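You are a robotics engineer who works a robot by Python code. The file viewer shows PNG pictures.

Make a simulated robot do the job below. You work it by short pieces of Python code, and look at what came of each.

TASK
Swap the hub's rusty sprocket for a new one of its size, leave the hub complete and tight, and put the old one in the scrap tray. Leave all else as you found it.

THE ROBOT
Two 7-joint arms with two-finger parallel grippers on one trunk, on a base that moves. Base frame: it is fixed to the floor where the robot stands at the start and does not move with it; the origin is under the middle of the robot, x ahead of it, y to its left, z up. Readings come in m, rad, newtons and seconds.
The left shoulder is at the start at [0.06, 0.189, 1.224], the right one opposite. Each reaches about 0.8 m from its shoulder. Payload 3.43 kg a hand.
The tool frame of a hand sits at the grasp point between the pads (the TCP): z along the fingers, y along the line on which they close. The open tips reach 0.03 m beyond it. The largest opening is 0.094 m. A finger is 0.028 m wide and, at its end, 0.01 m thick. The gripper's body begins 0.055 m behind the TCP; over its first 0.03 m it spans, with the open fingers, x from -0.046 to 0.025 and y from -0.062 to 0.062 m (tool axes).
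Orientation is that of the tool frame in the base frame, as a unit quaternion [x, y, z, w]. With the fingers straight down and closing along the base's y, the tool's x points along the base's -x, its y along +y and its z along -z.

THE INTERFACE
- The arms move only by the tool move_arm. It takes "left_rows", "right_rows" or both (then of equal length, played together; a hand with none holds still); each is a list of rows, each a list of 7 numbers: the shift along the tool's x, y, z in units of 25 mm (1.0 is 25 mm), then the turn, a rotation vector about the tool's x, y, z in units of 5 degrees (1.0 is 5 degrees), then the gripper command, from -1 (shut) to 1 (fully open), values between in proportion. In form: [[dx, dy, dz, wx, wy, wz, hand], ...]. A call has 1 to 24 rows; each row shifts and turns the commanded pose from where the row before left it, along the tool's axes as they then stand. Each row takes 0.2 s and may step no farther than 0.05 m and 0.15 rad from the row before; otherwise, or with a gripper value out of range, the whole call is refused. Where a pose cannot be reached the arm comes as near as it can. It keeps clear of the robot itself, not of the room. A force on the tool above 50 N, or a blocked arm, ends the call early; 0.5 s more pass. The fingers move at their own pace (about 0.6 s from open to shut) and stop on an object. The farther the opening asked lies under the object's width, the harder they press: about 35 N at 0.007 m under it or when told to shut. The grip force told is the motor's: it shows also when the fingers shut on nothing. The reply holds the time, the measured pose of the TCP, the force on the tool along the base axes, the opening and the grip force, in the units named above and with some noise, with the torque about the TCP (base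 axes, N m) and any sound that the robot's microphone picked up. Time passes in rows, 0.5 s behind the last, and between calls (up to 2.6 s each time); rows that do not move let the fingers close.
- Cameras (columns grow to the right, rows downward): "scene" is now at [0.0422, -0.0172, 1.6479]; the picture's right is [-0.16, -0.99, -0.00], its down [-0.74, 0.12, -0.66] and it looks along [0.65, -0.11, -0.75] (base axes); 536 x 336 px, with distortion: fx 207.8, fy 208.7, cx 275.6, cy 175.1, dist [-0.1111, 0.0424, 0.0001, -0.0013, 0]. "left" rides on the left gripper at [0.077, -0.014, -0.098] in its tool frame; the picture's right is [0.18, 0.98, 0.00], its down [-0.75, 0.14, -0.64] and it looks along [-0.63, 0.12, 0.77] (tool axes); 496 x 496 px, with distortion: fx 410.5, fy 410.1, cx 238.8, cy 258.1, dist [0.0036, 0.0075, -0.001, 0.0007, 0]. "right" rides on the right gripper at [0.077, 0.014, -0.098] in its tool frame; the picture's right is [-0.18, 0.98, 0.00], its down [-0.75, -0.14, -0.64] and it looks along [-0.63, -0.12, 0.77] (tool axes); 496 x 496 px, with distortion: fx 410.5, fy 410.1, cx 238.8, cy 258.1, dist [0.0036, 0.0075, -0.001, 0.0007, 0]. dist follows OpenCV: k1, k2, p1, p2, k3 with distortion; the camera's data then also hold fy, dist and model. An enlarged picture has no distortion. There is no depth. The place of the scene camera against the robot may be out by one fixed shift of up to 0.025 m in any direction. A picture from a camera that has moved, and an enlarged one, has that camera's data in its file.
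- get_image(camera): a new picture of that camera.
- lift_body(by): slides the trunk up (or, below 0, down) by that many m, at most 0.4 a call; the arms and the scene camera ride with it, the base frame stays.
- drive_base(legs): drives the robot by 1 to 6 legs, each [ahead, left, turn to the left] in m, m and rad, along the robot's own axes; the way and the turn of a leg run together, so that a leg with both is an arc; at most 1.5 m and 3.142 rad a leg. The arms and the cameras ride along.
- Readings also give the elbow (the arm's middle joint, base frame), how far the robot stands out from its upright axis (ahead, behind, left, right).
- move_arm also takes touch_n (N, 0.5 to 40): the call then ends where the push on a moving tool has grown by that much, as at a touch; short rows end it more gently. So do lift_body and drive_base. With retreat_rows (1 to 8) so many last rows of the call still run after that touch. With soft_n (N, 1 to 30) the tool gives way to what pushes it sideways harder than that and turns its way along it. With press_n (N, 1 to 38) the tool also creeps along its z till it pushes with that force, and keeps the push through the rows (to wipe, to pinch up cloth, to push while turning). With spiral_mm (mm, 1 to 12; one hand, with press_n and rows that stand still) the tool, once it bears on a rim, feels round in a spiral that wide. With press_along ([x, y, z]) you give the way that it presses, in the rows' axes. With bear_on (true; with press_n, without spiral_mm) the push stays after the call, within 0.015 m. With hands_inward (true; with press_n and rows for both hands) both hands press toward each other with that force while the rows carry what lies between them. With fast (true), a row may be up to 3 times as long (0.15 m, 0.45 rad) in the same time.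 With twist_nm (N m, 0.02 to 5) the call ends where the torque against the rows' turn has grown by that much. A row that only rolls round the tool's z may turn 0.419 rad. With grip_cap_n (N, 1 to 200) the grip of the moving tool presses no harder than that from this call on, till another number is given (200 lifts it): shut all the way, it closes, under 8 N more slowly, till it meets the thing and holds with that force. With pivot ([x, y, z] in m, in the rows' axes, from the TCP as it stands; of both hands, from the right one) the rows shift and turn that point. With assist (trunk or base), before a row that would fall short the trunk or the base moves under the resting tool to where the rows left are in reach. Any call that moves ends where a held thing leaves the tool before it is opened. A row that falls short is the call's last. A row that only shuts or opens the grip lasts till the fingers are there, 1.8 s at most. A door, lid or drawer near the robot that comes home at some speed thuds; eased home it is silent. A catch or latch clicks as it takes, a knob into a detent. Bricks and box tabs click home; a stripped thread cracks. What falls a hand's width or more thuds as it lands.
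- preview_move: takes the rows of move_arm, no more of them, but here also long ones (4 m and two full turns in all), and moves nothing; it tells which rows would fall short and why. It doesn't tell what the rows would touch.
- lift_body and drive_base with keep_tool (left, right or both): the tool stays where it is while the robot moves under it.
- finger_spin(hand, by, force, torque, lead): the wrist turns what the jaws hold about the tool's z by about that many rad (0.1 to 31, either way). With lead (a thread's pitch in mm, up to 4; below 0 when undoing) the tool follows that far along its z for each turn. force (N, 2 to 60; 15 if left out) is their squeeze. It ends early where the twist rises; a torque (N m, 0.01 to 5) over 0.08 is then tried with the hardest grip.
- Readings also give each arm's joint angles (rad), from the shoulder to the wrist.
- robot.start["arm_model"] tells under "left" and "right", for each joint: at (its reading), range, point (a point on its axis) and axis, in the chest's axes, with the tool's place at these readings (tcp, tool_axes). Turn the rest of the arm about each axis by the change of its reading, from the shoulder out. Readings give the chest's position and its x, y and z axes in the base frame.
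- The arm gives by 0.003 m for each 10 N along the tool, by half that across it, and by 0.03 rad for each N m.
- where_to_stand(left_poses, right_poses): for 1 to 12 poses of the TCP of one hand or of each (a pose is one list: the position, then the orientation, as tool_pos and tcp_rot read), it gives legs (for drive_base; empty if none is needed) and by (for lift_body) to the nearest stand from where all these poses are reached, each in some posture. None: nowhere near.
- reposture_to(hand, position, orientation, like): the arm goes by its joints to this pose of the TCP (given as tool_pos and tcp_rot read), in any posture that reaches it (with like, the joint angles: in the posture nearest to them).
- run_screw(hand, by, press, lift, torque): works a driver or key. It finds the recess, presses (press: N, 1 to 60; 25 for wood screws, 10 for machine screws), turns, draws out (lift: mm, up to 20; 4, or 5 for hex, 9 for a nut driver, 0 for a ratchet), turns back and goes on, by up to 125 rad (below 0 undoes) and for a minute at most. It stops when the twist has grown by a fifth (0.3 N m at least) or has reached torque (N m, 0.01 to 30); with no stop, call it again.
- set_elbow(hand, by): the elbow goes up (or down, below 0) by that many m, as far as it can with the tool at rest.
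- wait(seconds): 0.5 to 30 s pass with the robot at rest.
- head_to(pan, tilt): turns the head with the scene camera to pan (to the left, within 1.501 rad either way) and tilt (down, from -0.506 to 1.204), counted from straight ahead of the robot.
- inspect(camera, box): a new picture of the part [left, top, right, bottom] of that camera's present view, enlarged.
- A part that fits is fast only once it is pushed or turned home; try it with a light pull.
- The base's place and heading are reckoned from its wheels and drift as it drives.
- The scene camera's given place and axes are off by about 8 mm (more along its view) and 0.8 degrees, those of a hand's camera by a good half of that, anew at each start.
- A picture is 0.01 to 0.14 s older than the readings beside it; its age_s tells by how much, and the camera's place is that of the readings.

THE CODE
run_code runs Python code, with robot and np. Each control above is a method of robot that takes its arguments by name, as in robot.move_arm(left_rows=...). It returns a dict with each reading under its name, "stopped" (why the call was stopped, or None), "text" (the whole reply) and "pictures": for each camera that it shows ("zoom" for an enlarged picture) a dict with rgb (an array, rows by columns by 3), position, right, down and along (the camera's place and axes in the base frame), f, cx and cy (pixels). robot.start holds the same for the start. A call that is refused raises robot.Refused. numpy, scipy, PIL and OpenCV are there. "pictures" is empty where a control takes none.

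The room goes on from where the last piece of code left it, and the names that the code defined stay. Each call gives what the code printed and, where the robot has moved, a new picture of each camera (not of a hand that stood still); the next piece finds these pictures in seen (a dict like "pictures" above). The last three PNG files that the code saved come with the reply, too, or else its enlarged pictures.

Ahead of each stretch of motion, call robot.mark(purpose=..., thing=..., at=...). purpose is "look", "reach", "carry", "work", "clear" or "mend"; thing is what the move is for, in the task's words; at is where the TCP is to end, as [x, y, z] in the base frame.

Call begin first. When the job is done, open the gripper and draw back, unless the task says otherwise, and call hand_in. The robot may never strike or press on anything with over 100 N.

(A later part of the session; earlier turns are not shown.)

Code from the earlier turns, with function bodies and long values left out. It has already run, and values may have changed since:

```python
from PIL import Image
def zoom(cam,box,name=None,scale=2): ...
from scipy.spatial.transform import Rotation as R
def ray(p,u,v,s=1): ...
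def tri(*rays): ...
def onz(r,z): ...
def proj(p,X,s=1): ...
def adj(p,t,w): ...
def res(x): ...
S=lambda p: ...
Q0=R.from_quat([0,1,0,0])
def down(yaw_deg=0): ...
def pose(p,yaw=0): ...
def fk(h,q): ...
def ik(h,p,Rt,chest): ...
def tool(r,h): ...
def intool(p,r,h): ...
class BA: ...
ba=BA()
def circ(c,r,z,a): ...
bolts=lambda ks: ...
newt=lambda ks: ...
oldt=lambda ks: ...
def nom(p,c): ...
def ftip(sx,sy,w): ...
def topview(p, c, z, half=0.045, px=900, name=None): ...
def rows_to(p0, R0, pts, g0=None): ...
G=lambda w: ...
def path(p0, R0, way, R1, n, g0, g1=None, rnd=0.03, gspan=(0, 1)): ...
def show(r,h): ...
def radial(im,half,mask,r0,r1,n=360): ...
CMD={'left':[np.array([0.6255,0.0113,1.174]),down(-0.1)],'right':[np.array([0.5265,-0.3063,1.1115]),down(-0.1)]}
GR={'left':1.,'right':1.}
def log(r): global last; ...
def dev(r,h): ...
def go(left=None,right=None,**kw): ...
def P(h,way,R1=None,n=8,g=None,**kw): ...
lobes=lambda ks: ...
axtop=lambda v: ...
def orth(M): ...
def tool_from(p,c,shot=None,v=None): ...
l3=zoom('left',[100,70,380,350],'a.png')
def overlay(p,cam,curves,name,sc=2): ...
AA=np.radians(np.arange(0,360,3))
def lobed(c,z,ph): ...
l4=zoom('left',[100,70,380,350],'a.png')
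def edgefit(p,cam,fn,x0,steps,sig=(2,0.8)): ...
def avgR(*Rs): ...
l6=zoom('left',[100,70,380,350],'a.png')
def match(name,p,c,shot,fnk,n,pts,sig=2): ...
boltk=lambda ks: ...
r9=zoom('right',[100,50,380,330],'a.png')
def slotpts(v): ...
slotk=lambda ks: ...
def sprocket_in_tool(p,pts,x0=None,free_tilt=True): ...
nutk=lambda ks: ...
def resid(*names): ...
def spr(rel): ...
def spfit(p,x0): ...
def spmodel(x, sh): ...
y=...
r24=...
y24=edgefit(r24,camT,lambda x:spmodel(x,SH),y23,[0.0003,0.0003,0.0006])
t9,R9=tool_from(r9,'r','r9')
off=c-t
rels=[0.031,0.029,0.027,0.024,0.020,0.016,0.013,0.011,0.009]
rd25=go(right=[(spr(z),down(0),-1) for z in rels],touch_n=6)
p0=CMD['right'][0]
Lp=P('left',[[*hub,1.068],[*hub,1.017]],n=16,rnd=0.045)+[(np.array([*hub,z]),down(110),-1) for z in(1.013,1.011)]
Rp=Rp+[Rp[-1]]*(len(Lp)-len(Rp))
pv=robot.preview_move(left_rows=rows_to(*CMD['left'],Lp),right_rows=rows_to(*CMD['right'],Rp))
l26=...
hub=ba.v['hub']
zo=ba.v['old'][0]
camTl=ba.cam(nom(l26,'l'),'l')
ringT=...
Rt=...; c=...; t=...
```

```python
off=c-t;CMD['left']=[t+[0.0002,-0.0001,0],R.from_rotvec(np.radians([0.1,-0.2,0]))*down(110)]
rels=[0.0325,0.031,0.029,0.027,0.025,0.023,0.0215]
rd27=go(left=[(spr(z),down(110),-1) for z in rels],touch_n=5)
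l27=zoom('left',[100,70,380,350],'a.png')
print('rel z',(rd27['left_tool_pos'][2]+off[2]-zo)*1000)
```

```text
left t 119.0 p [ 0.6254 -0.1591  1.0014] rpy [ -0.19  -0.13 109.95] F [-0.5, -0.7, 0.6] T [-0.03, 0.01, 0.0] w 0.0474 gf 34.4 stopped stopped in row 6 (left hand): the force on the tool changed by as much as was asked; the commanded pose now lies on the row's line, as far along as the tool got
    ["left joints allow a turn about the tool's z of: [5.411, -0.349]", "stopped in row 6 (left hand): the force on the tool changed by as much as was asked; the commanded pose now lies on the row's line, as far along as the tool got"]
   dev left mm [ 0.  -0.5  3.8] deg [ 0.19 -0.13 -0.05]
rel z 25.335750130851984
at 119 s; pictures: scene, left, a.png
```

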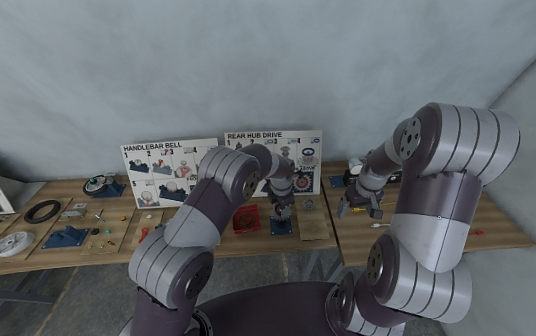

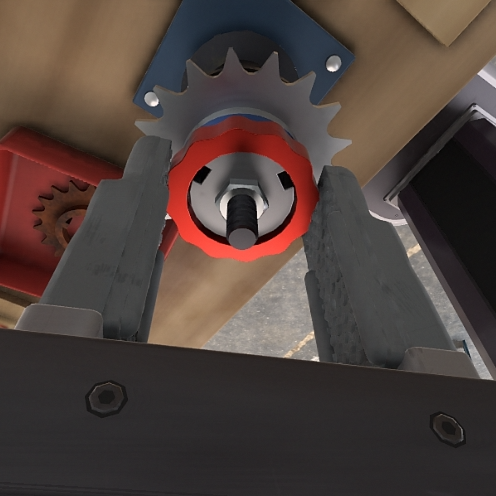

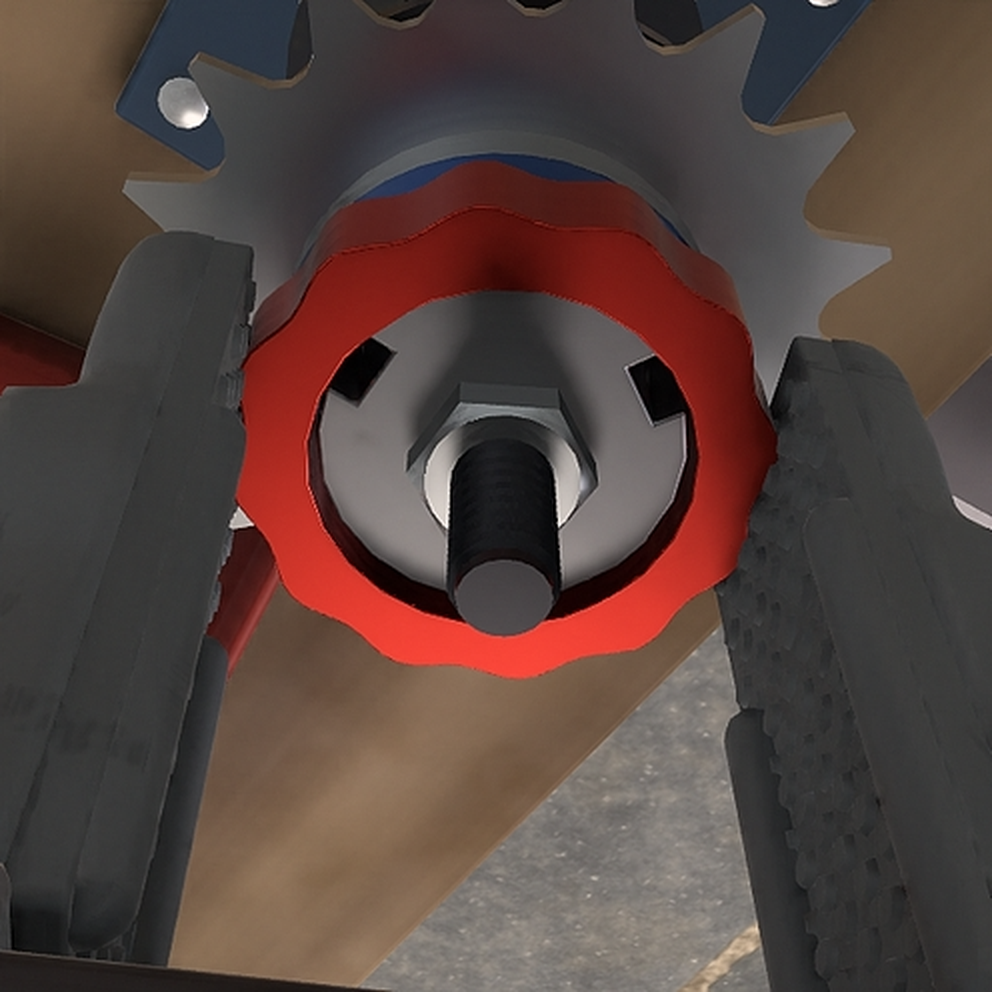

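```python
robot.mark(purpose='work',thing="hub's lock ring",at=[*hub,0.998])
r=robot.finger_spin(hand='left',by=26,force=20,torque=1.4,lead=1.1); log(r); show(r,'left'); print(r['left_joint angles'])
rd28=r
l28=zoom('left',[100,70,380,350],'a.png')
```

```text
left t 165.0 p [ 0.6249 -0.1566  0.9991] rpy [   0.27   -0.21 -102.66] F [-0.9, 0.0, 0.9] T [-0.02, 0.0, 0.01] w 0.0716 gf 0.1 stopped it turns too hard, or the strokes slip, at about 0.81 N m
    ['fingers rolled: 18.972', 'strokes: 8', 'stopped: it turns too hard, or the strokes slip, at about 0.81 N m']
[-0.627, 0.691, 0.443, 1.265, 0.002, 0.737, -1.164]
at 165 s; pictures: scene, left, a.png
```

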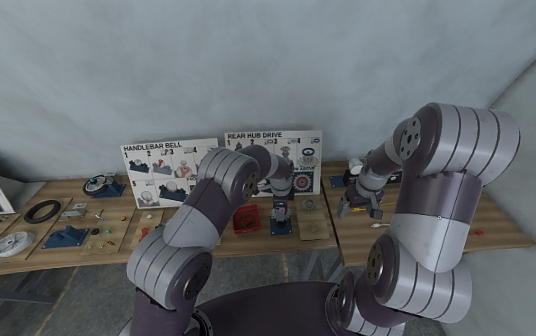

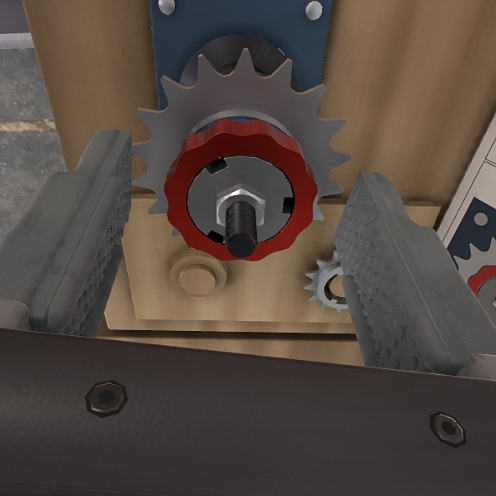

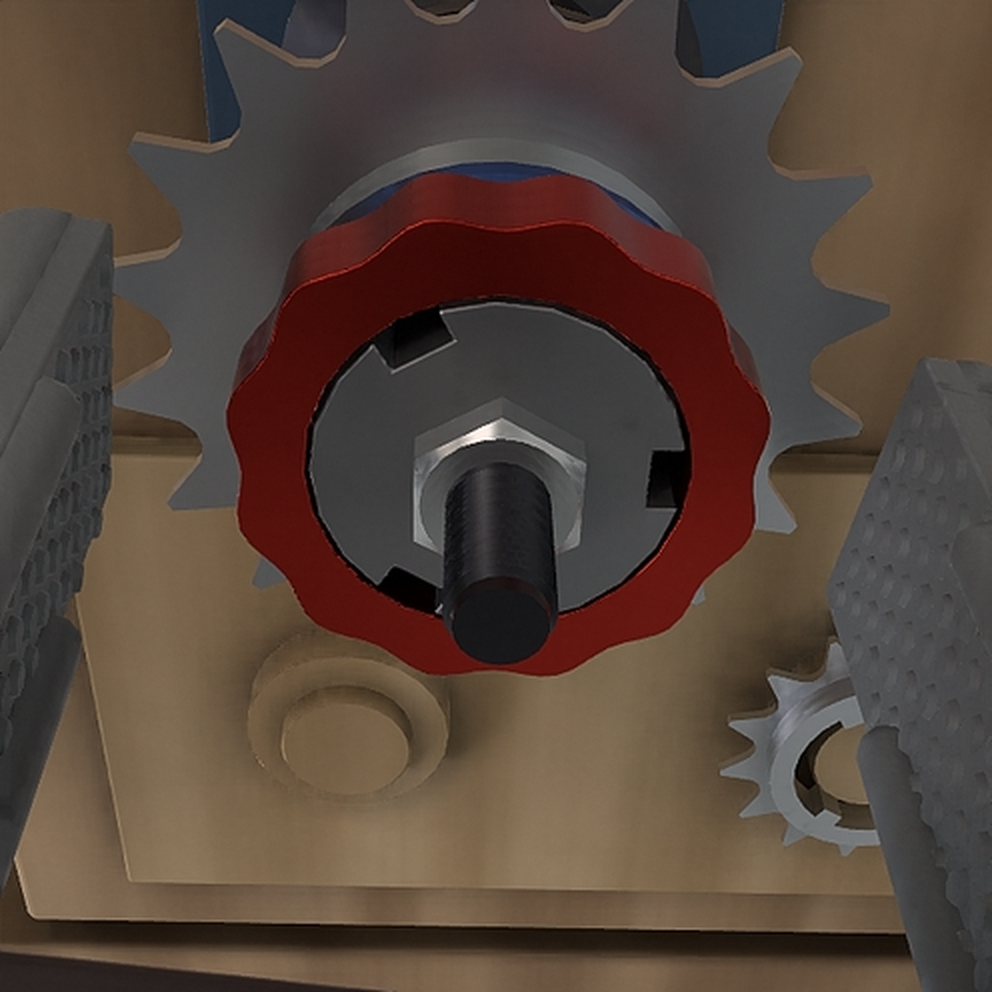

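```python
match('l28n',l28,'l','l28',nutk,6,[(501,417),(588,465),(412,462),(580,543),(415,540)])
match('l28s',l28,'l','l28',slotk,12,[(456,342),(392,371),(651,449),(645,508)])
ba.add('l28a',l28,'l','l28',axtop,[(499,627)],2)
ba.solve(False);hub=ba.v['hub'];zo=ba.v['old'][0];print(hub,zo,ba.v['slot']);resid('l28n','l28s','l28a')
zb=ba.v['slot'][3]
for p,sh,ph in((l3,'l3',-0.075),(l28,'l28',-0.2)):
    cam=ba.cam(p,'l',sh)
    x=edgefit(p,cam,lambda x:np.vstack([lobed(hub,x[0],x[1]),circ(hub,0.0176,x[0],AA)]),[zb,ph],[0.0007,0.05],sig=(3,1.5,0.8));print(sh,'above body top mm',(x[0]-zb)*1000,np.degrees(x[1]))
overlay(l28,cam,[(lobed(hub,*x),(0,255,0))],'a.png')
t,Rt=tool_from(l28,'l','l28');print(t,(Rt*Q0.inv()).as_euler('xyz',degrees=True))
s28=zoom('scene',[225,185,335,253],'b.png')
```

```text
l28n [1, 0, 2, 5, 3] [[-12.0, -16.0], [-9.0, -14.0], [-12.0, -12.0], [-9.0, -17.0], [-8.0, -16.0]]
l28s [3, 0, 9, 10] [[7.0, 13.0], [9.0, 10.0], [-11.0, -16.0], [-9.0, -15.0]]
[ 0.6253 -0.1585] 0.9549168599607929 [ 0.0032  0.0138  0.0166  0.9774 -0.074 ]
l28n [[4.7, 7.2], [-0.5, 3.2], [7.9, 2.4], [0.7, 3.9], [5.0, 3.6]]
l28s [[-11.1, -15.6], [-9.9, -13.3], [-0.8, 7.4], [-1.5, 5.2]]
l28a [[5.8, -1.5]]
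l3 above body top mm -0.3091352065094366 -4.859309610320448
l28 above body top mm -0.23682660265778033 -18.634809684153485
[ 0.6255 -0.1546  1.0029] [   0.21     -0.2833 -102.5738]
at 165 s; pictures: a.png, b.png
```

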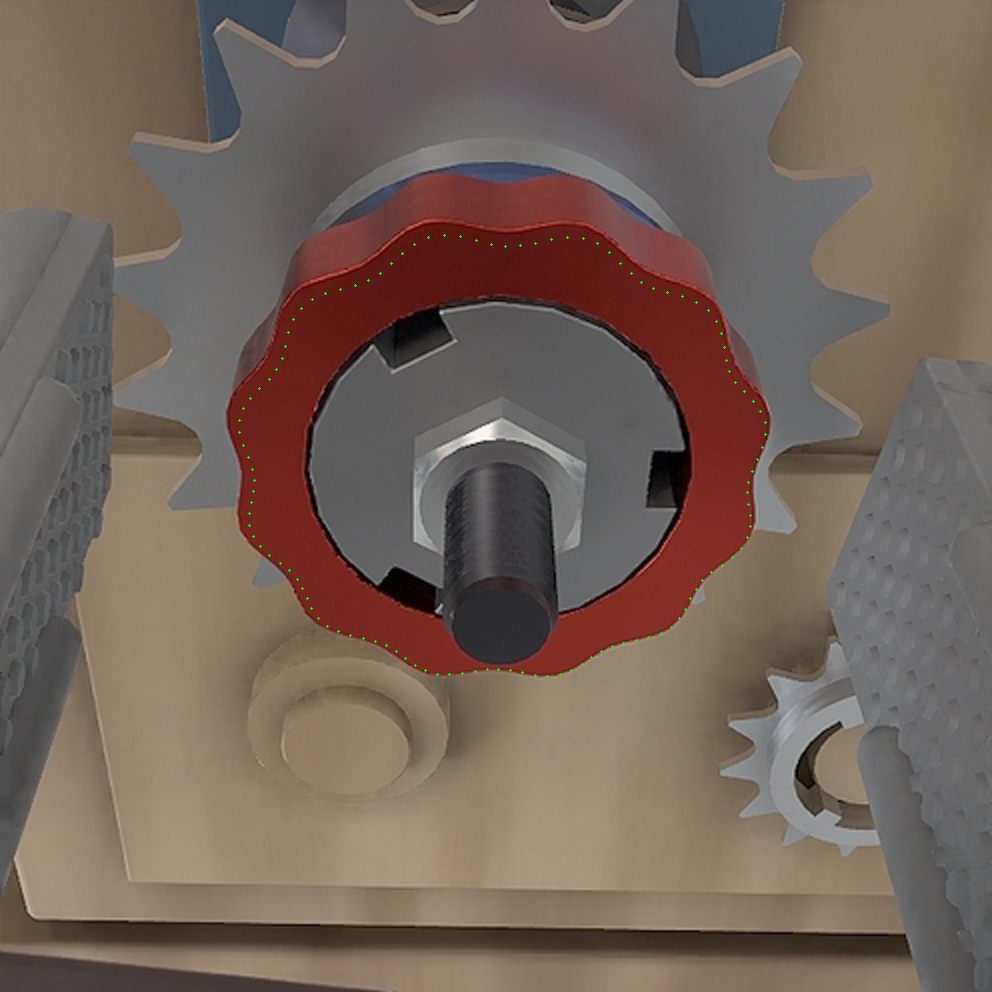

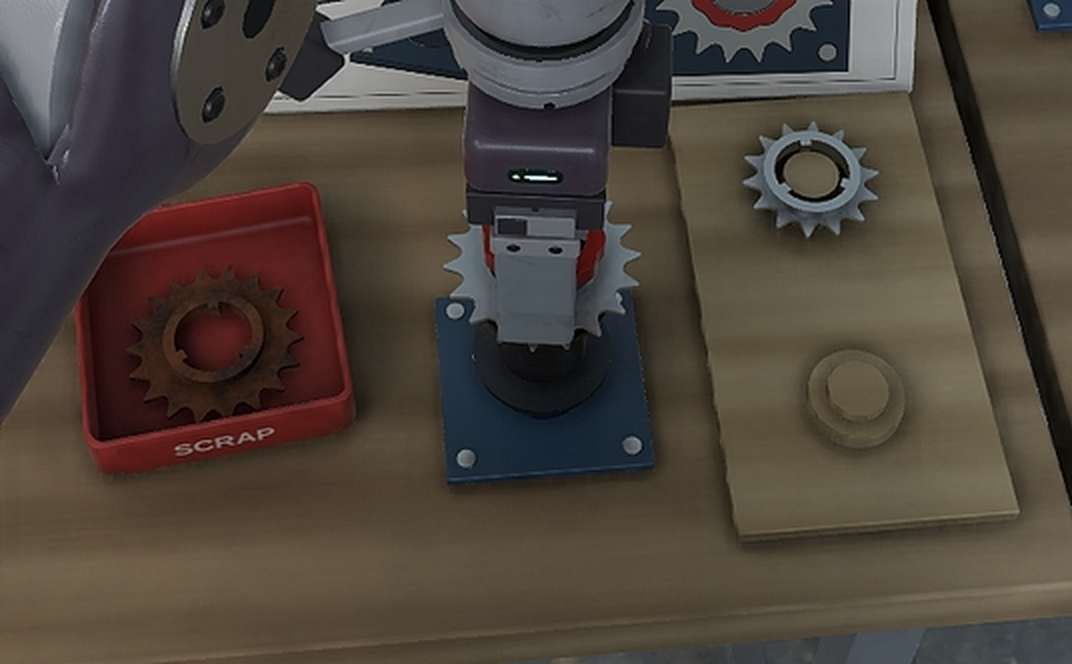

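```python
ba.add('l28s',l28,'l','l28',slotk([2,1,9,10]),[(456,342),(392,371),(651,449),(645,508)],2)
ba.solve(False);hub=ba.v['hub'];zo=ba.v['old'][0];print(hub,zo,ba.v['slot']);resid('l28n','l28s','l28a')
zb=ba.v['slot'][3]
for p,sh,ph in((l3,'l3',-0.075),(l4,'l4',-0.075),(l28,'l28',-0.32)):
    cam=ba.cam(p,'l',sh)
    x=edgefit(p,cam,lambda x:np.vstack([lobed(hub,x[0],x[1]),circ(hub,0.0176,x[0],AA)]),[zb,ph],[0.0007,0.05],sig=(3,1.5,0.8));print(sh,'above body top mm',(x[0]-zb)*1000,np.degrees(x[1]))
overlay(l28,cam,[(lobed(hub,*x),(0,255,0))],'a.png')
t,Rt=tool_from(l28,'l','l28');print(t,(Rt*Q0.inv()).as_euler('xyz',degrees=True))
both=np.hstack([l3['rgb'][50:360,95:405],l28['rgb'][50:360,95:405]])
Image.fromarray((255*(both/255.)**0.7).astype(np.uint8)).resize((1550,775),Image.LANCZOS).save('b.png')
```

```text
[ 0.6255 -0.1584] 0.9547325602346627 [ 0.0032  0.0138  0.0168  0.9773 -0.0744]
l28n [[1.2, 0.8], [-1.2, -1.4], [1.6, -2.6], [-0.4, 2.1], [-1.3, 1.3]]
l28a [[1.9, -1.6]]
l28s [[-0.7, -1.1], [-1.2, 1.7], [0.8, 1.0], [-0.3, 0.9]]
l3 above body top mm -0.284550516883586 -4.896787534061484
l4 above body top mm 0.7101094085257831 -4.8044068122091135
l28 above body top mm -0.25012692039017015 -18.606214691584043
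[ 0.6259 -0.1571  0.9996] [   0.2116   -0.2647 -102.5398]
at 165 s; pictures: a.png, b.png
```

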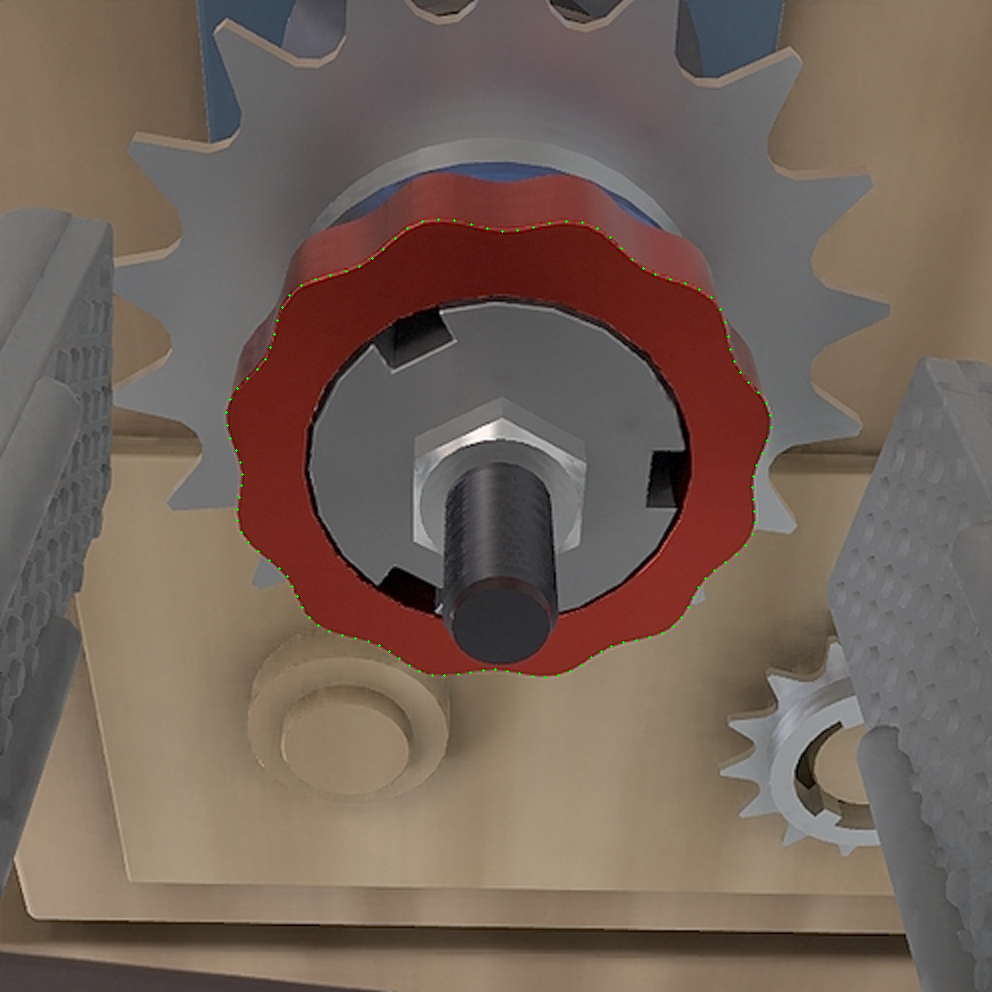

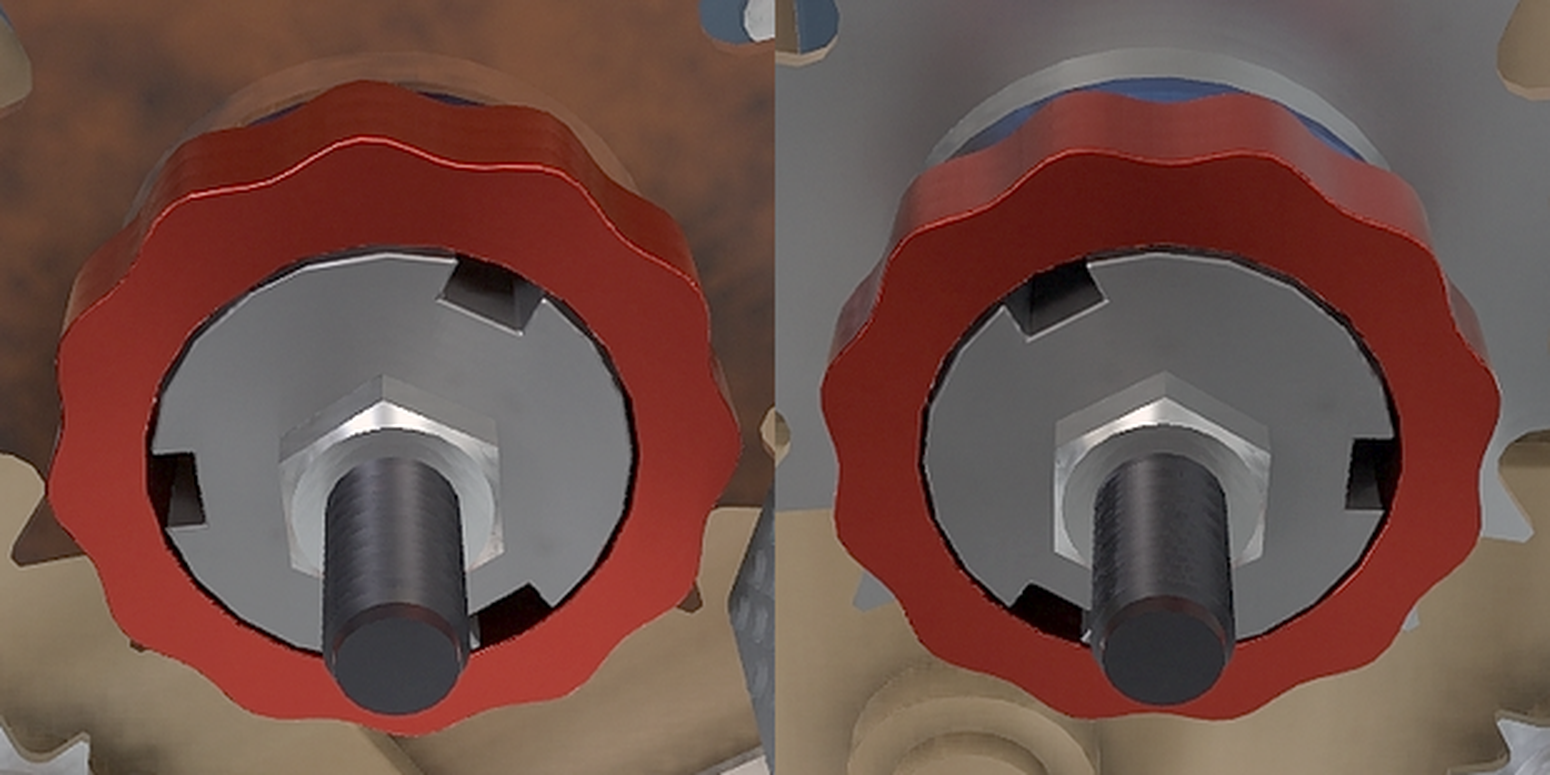

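```python
CMD['left']=[t,avgR(Rt,tool(rd28,'left')[1])];GR['left']=G(0.0716)
end=[0.52,0.10,1.10]
pts=P('left',[[t[0],t[1],1.07],end],down(-60),n=13,g=1,rnd=0.03,gspan=(0,0.4))
pv=robot.preview_move(left_rows=rows_to(*CMD['left'],pts));print(pv['text'])
if 'every row' in pv['text']:
    robot.mark(purpose='clear',thing="hub's lock ring",at=end)
    rd29=go(left=pts)
    s29=zoom('scene',[225,185,335,253],'a.png')
    s30=zoom('scene',[262,200,300,238],'b.png')
    s31=zoom('scene',[20,120,520,290],'c.png')
```

```text
every row is in reach
left t 168.3 p [0.5182 0.1004 1.0991] rpy [ -0.06   0.1  -59.85] F [-0.2, -0.3, -1.0] T [-0.02, -0.04, 0.01] w 0.0937 gf 0.0 stopped None
    ["left joints allow a turn about the tool's z of: [1.92, -3.84]"]
   dev left mm [-1.8  0.4 -0.9] deg [0.06 0.1  0.16]
at 168 s; pictures: scene, left, a.png, b.png, c.png
```

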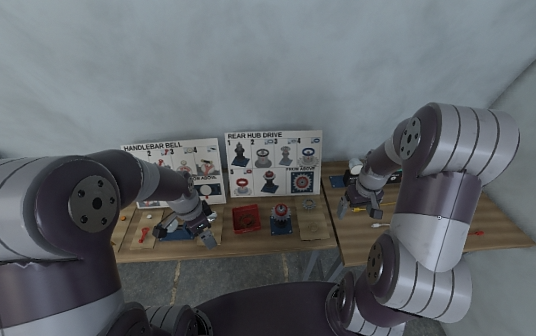

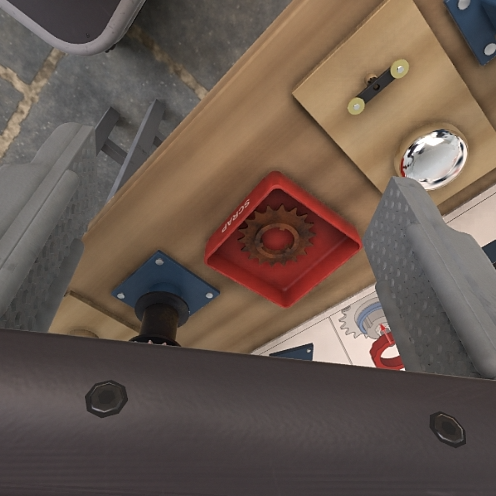

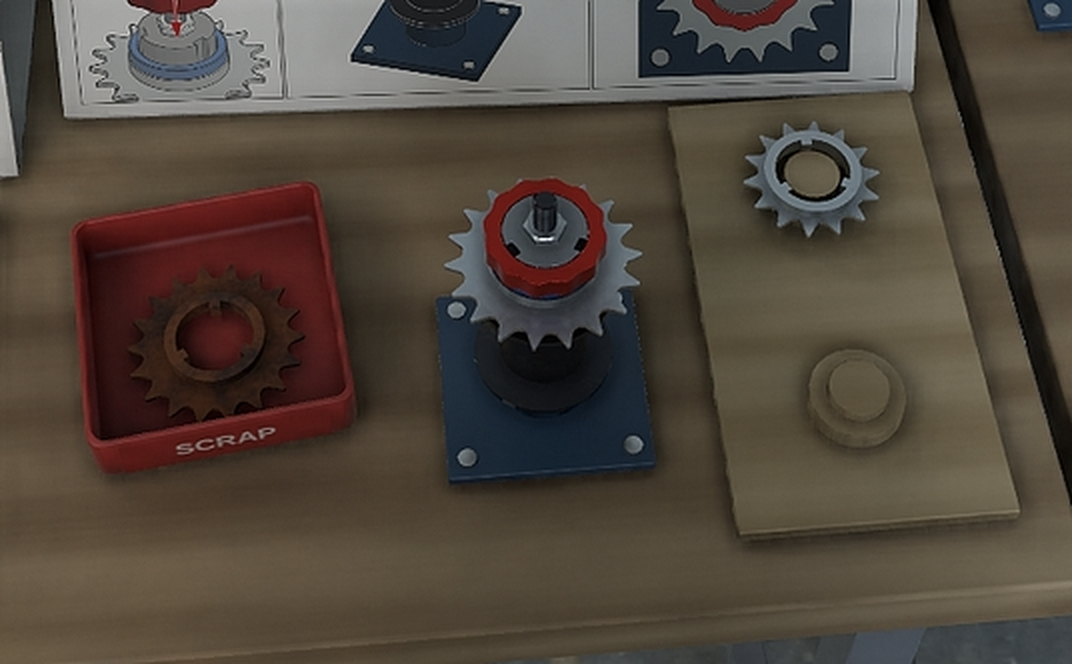

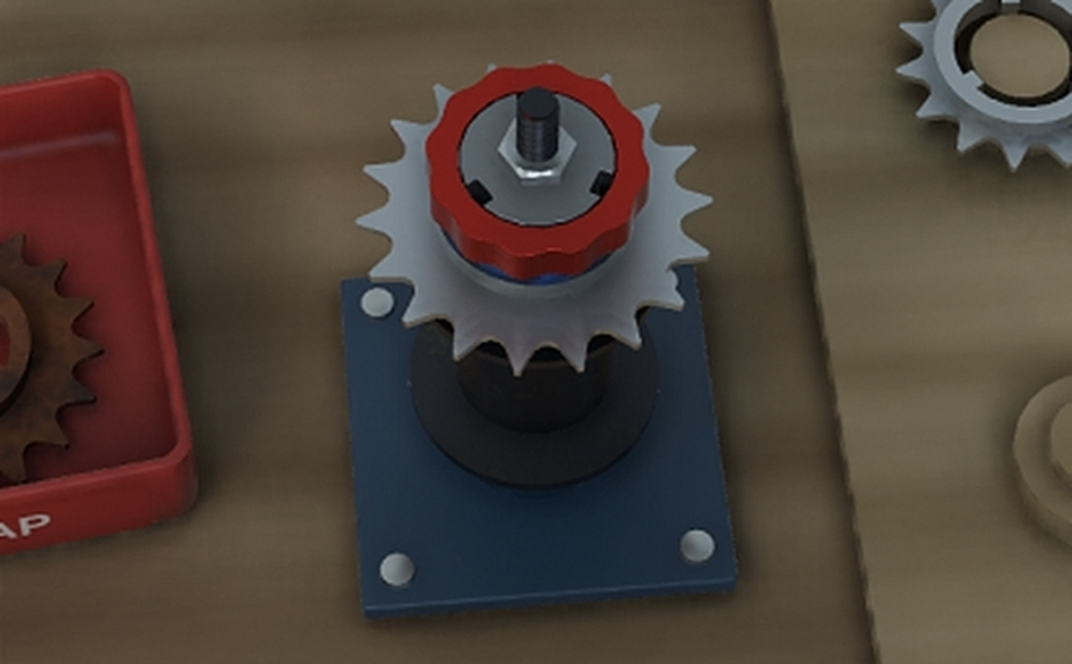

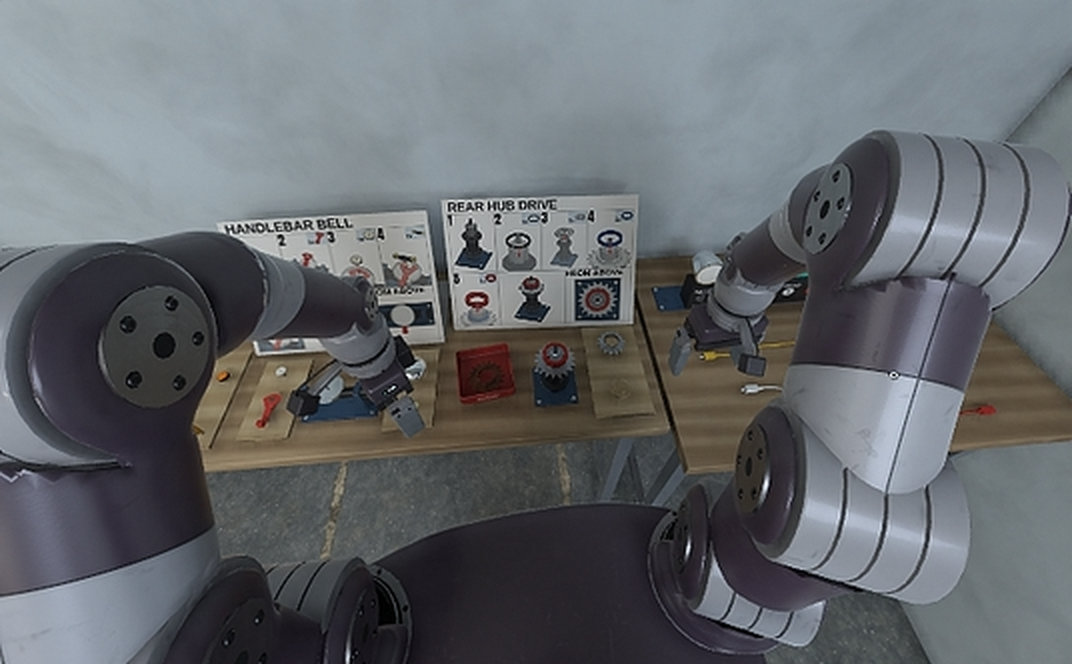

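Request:
hand_in()

```text
Handed in.
```

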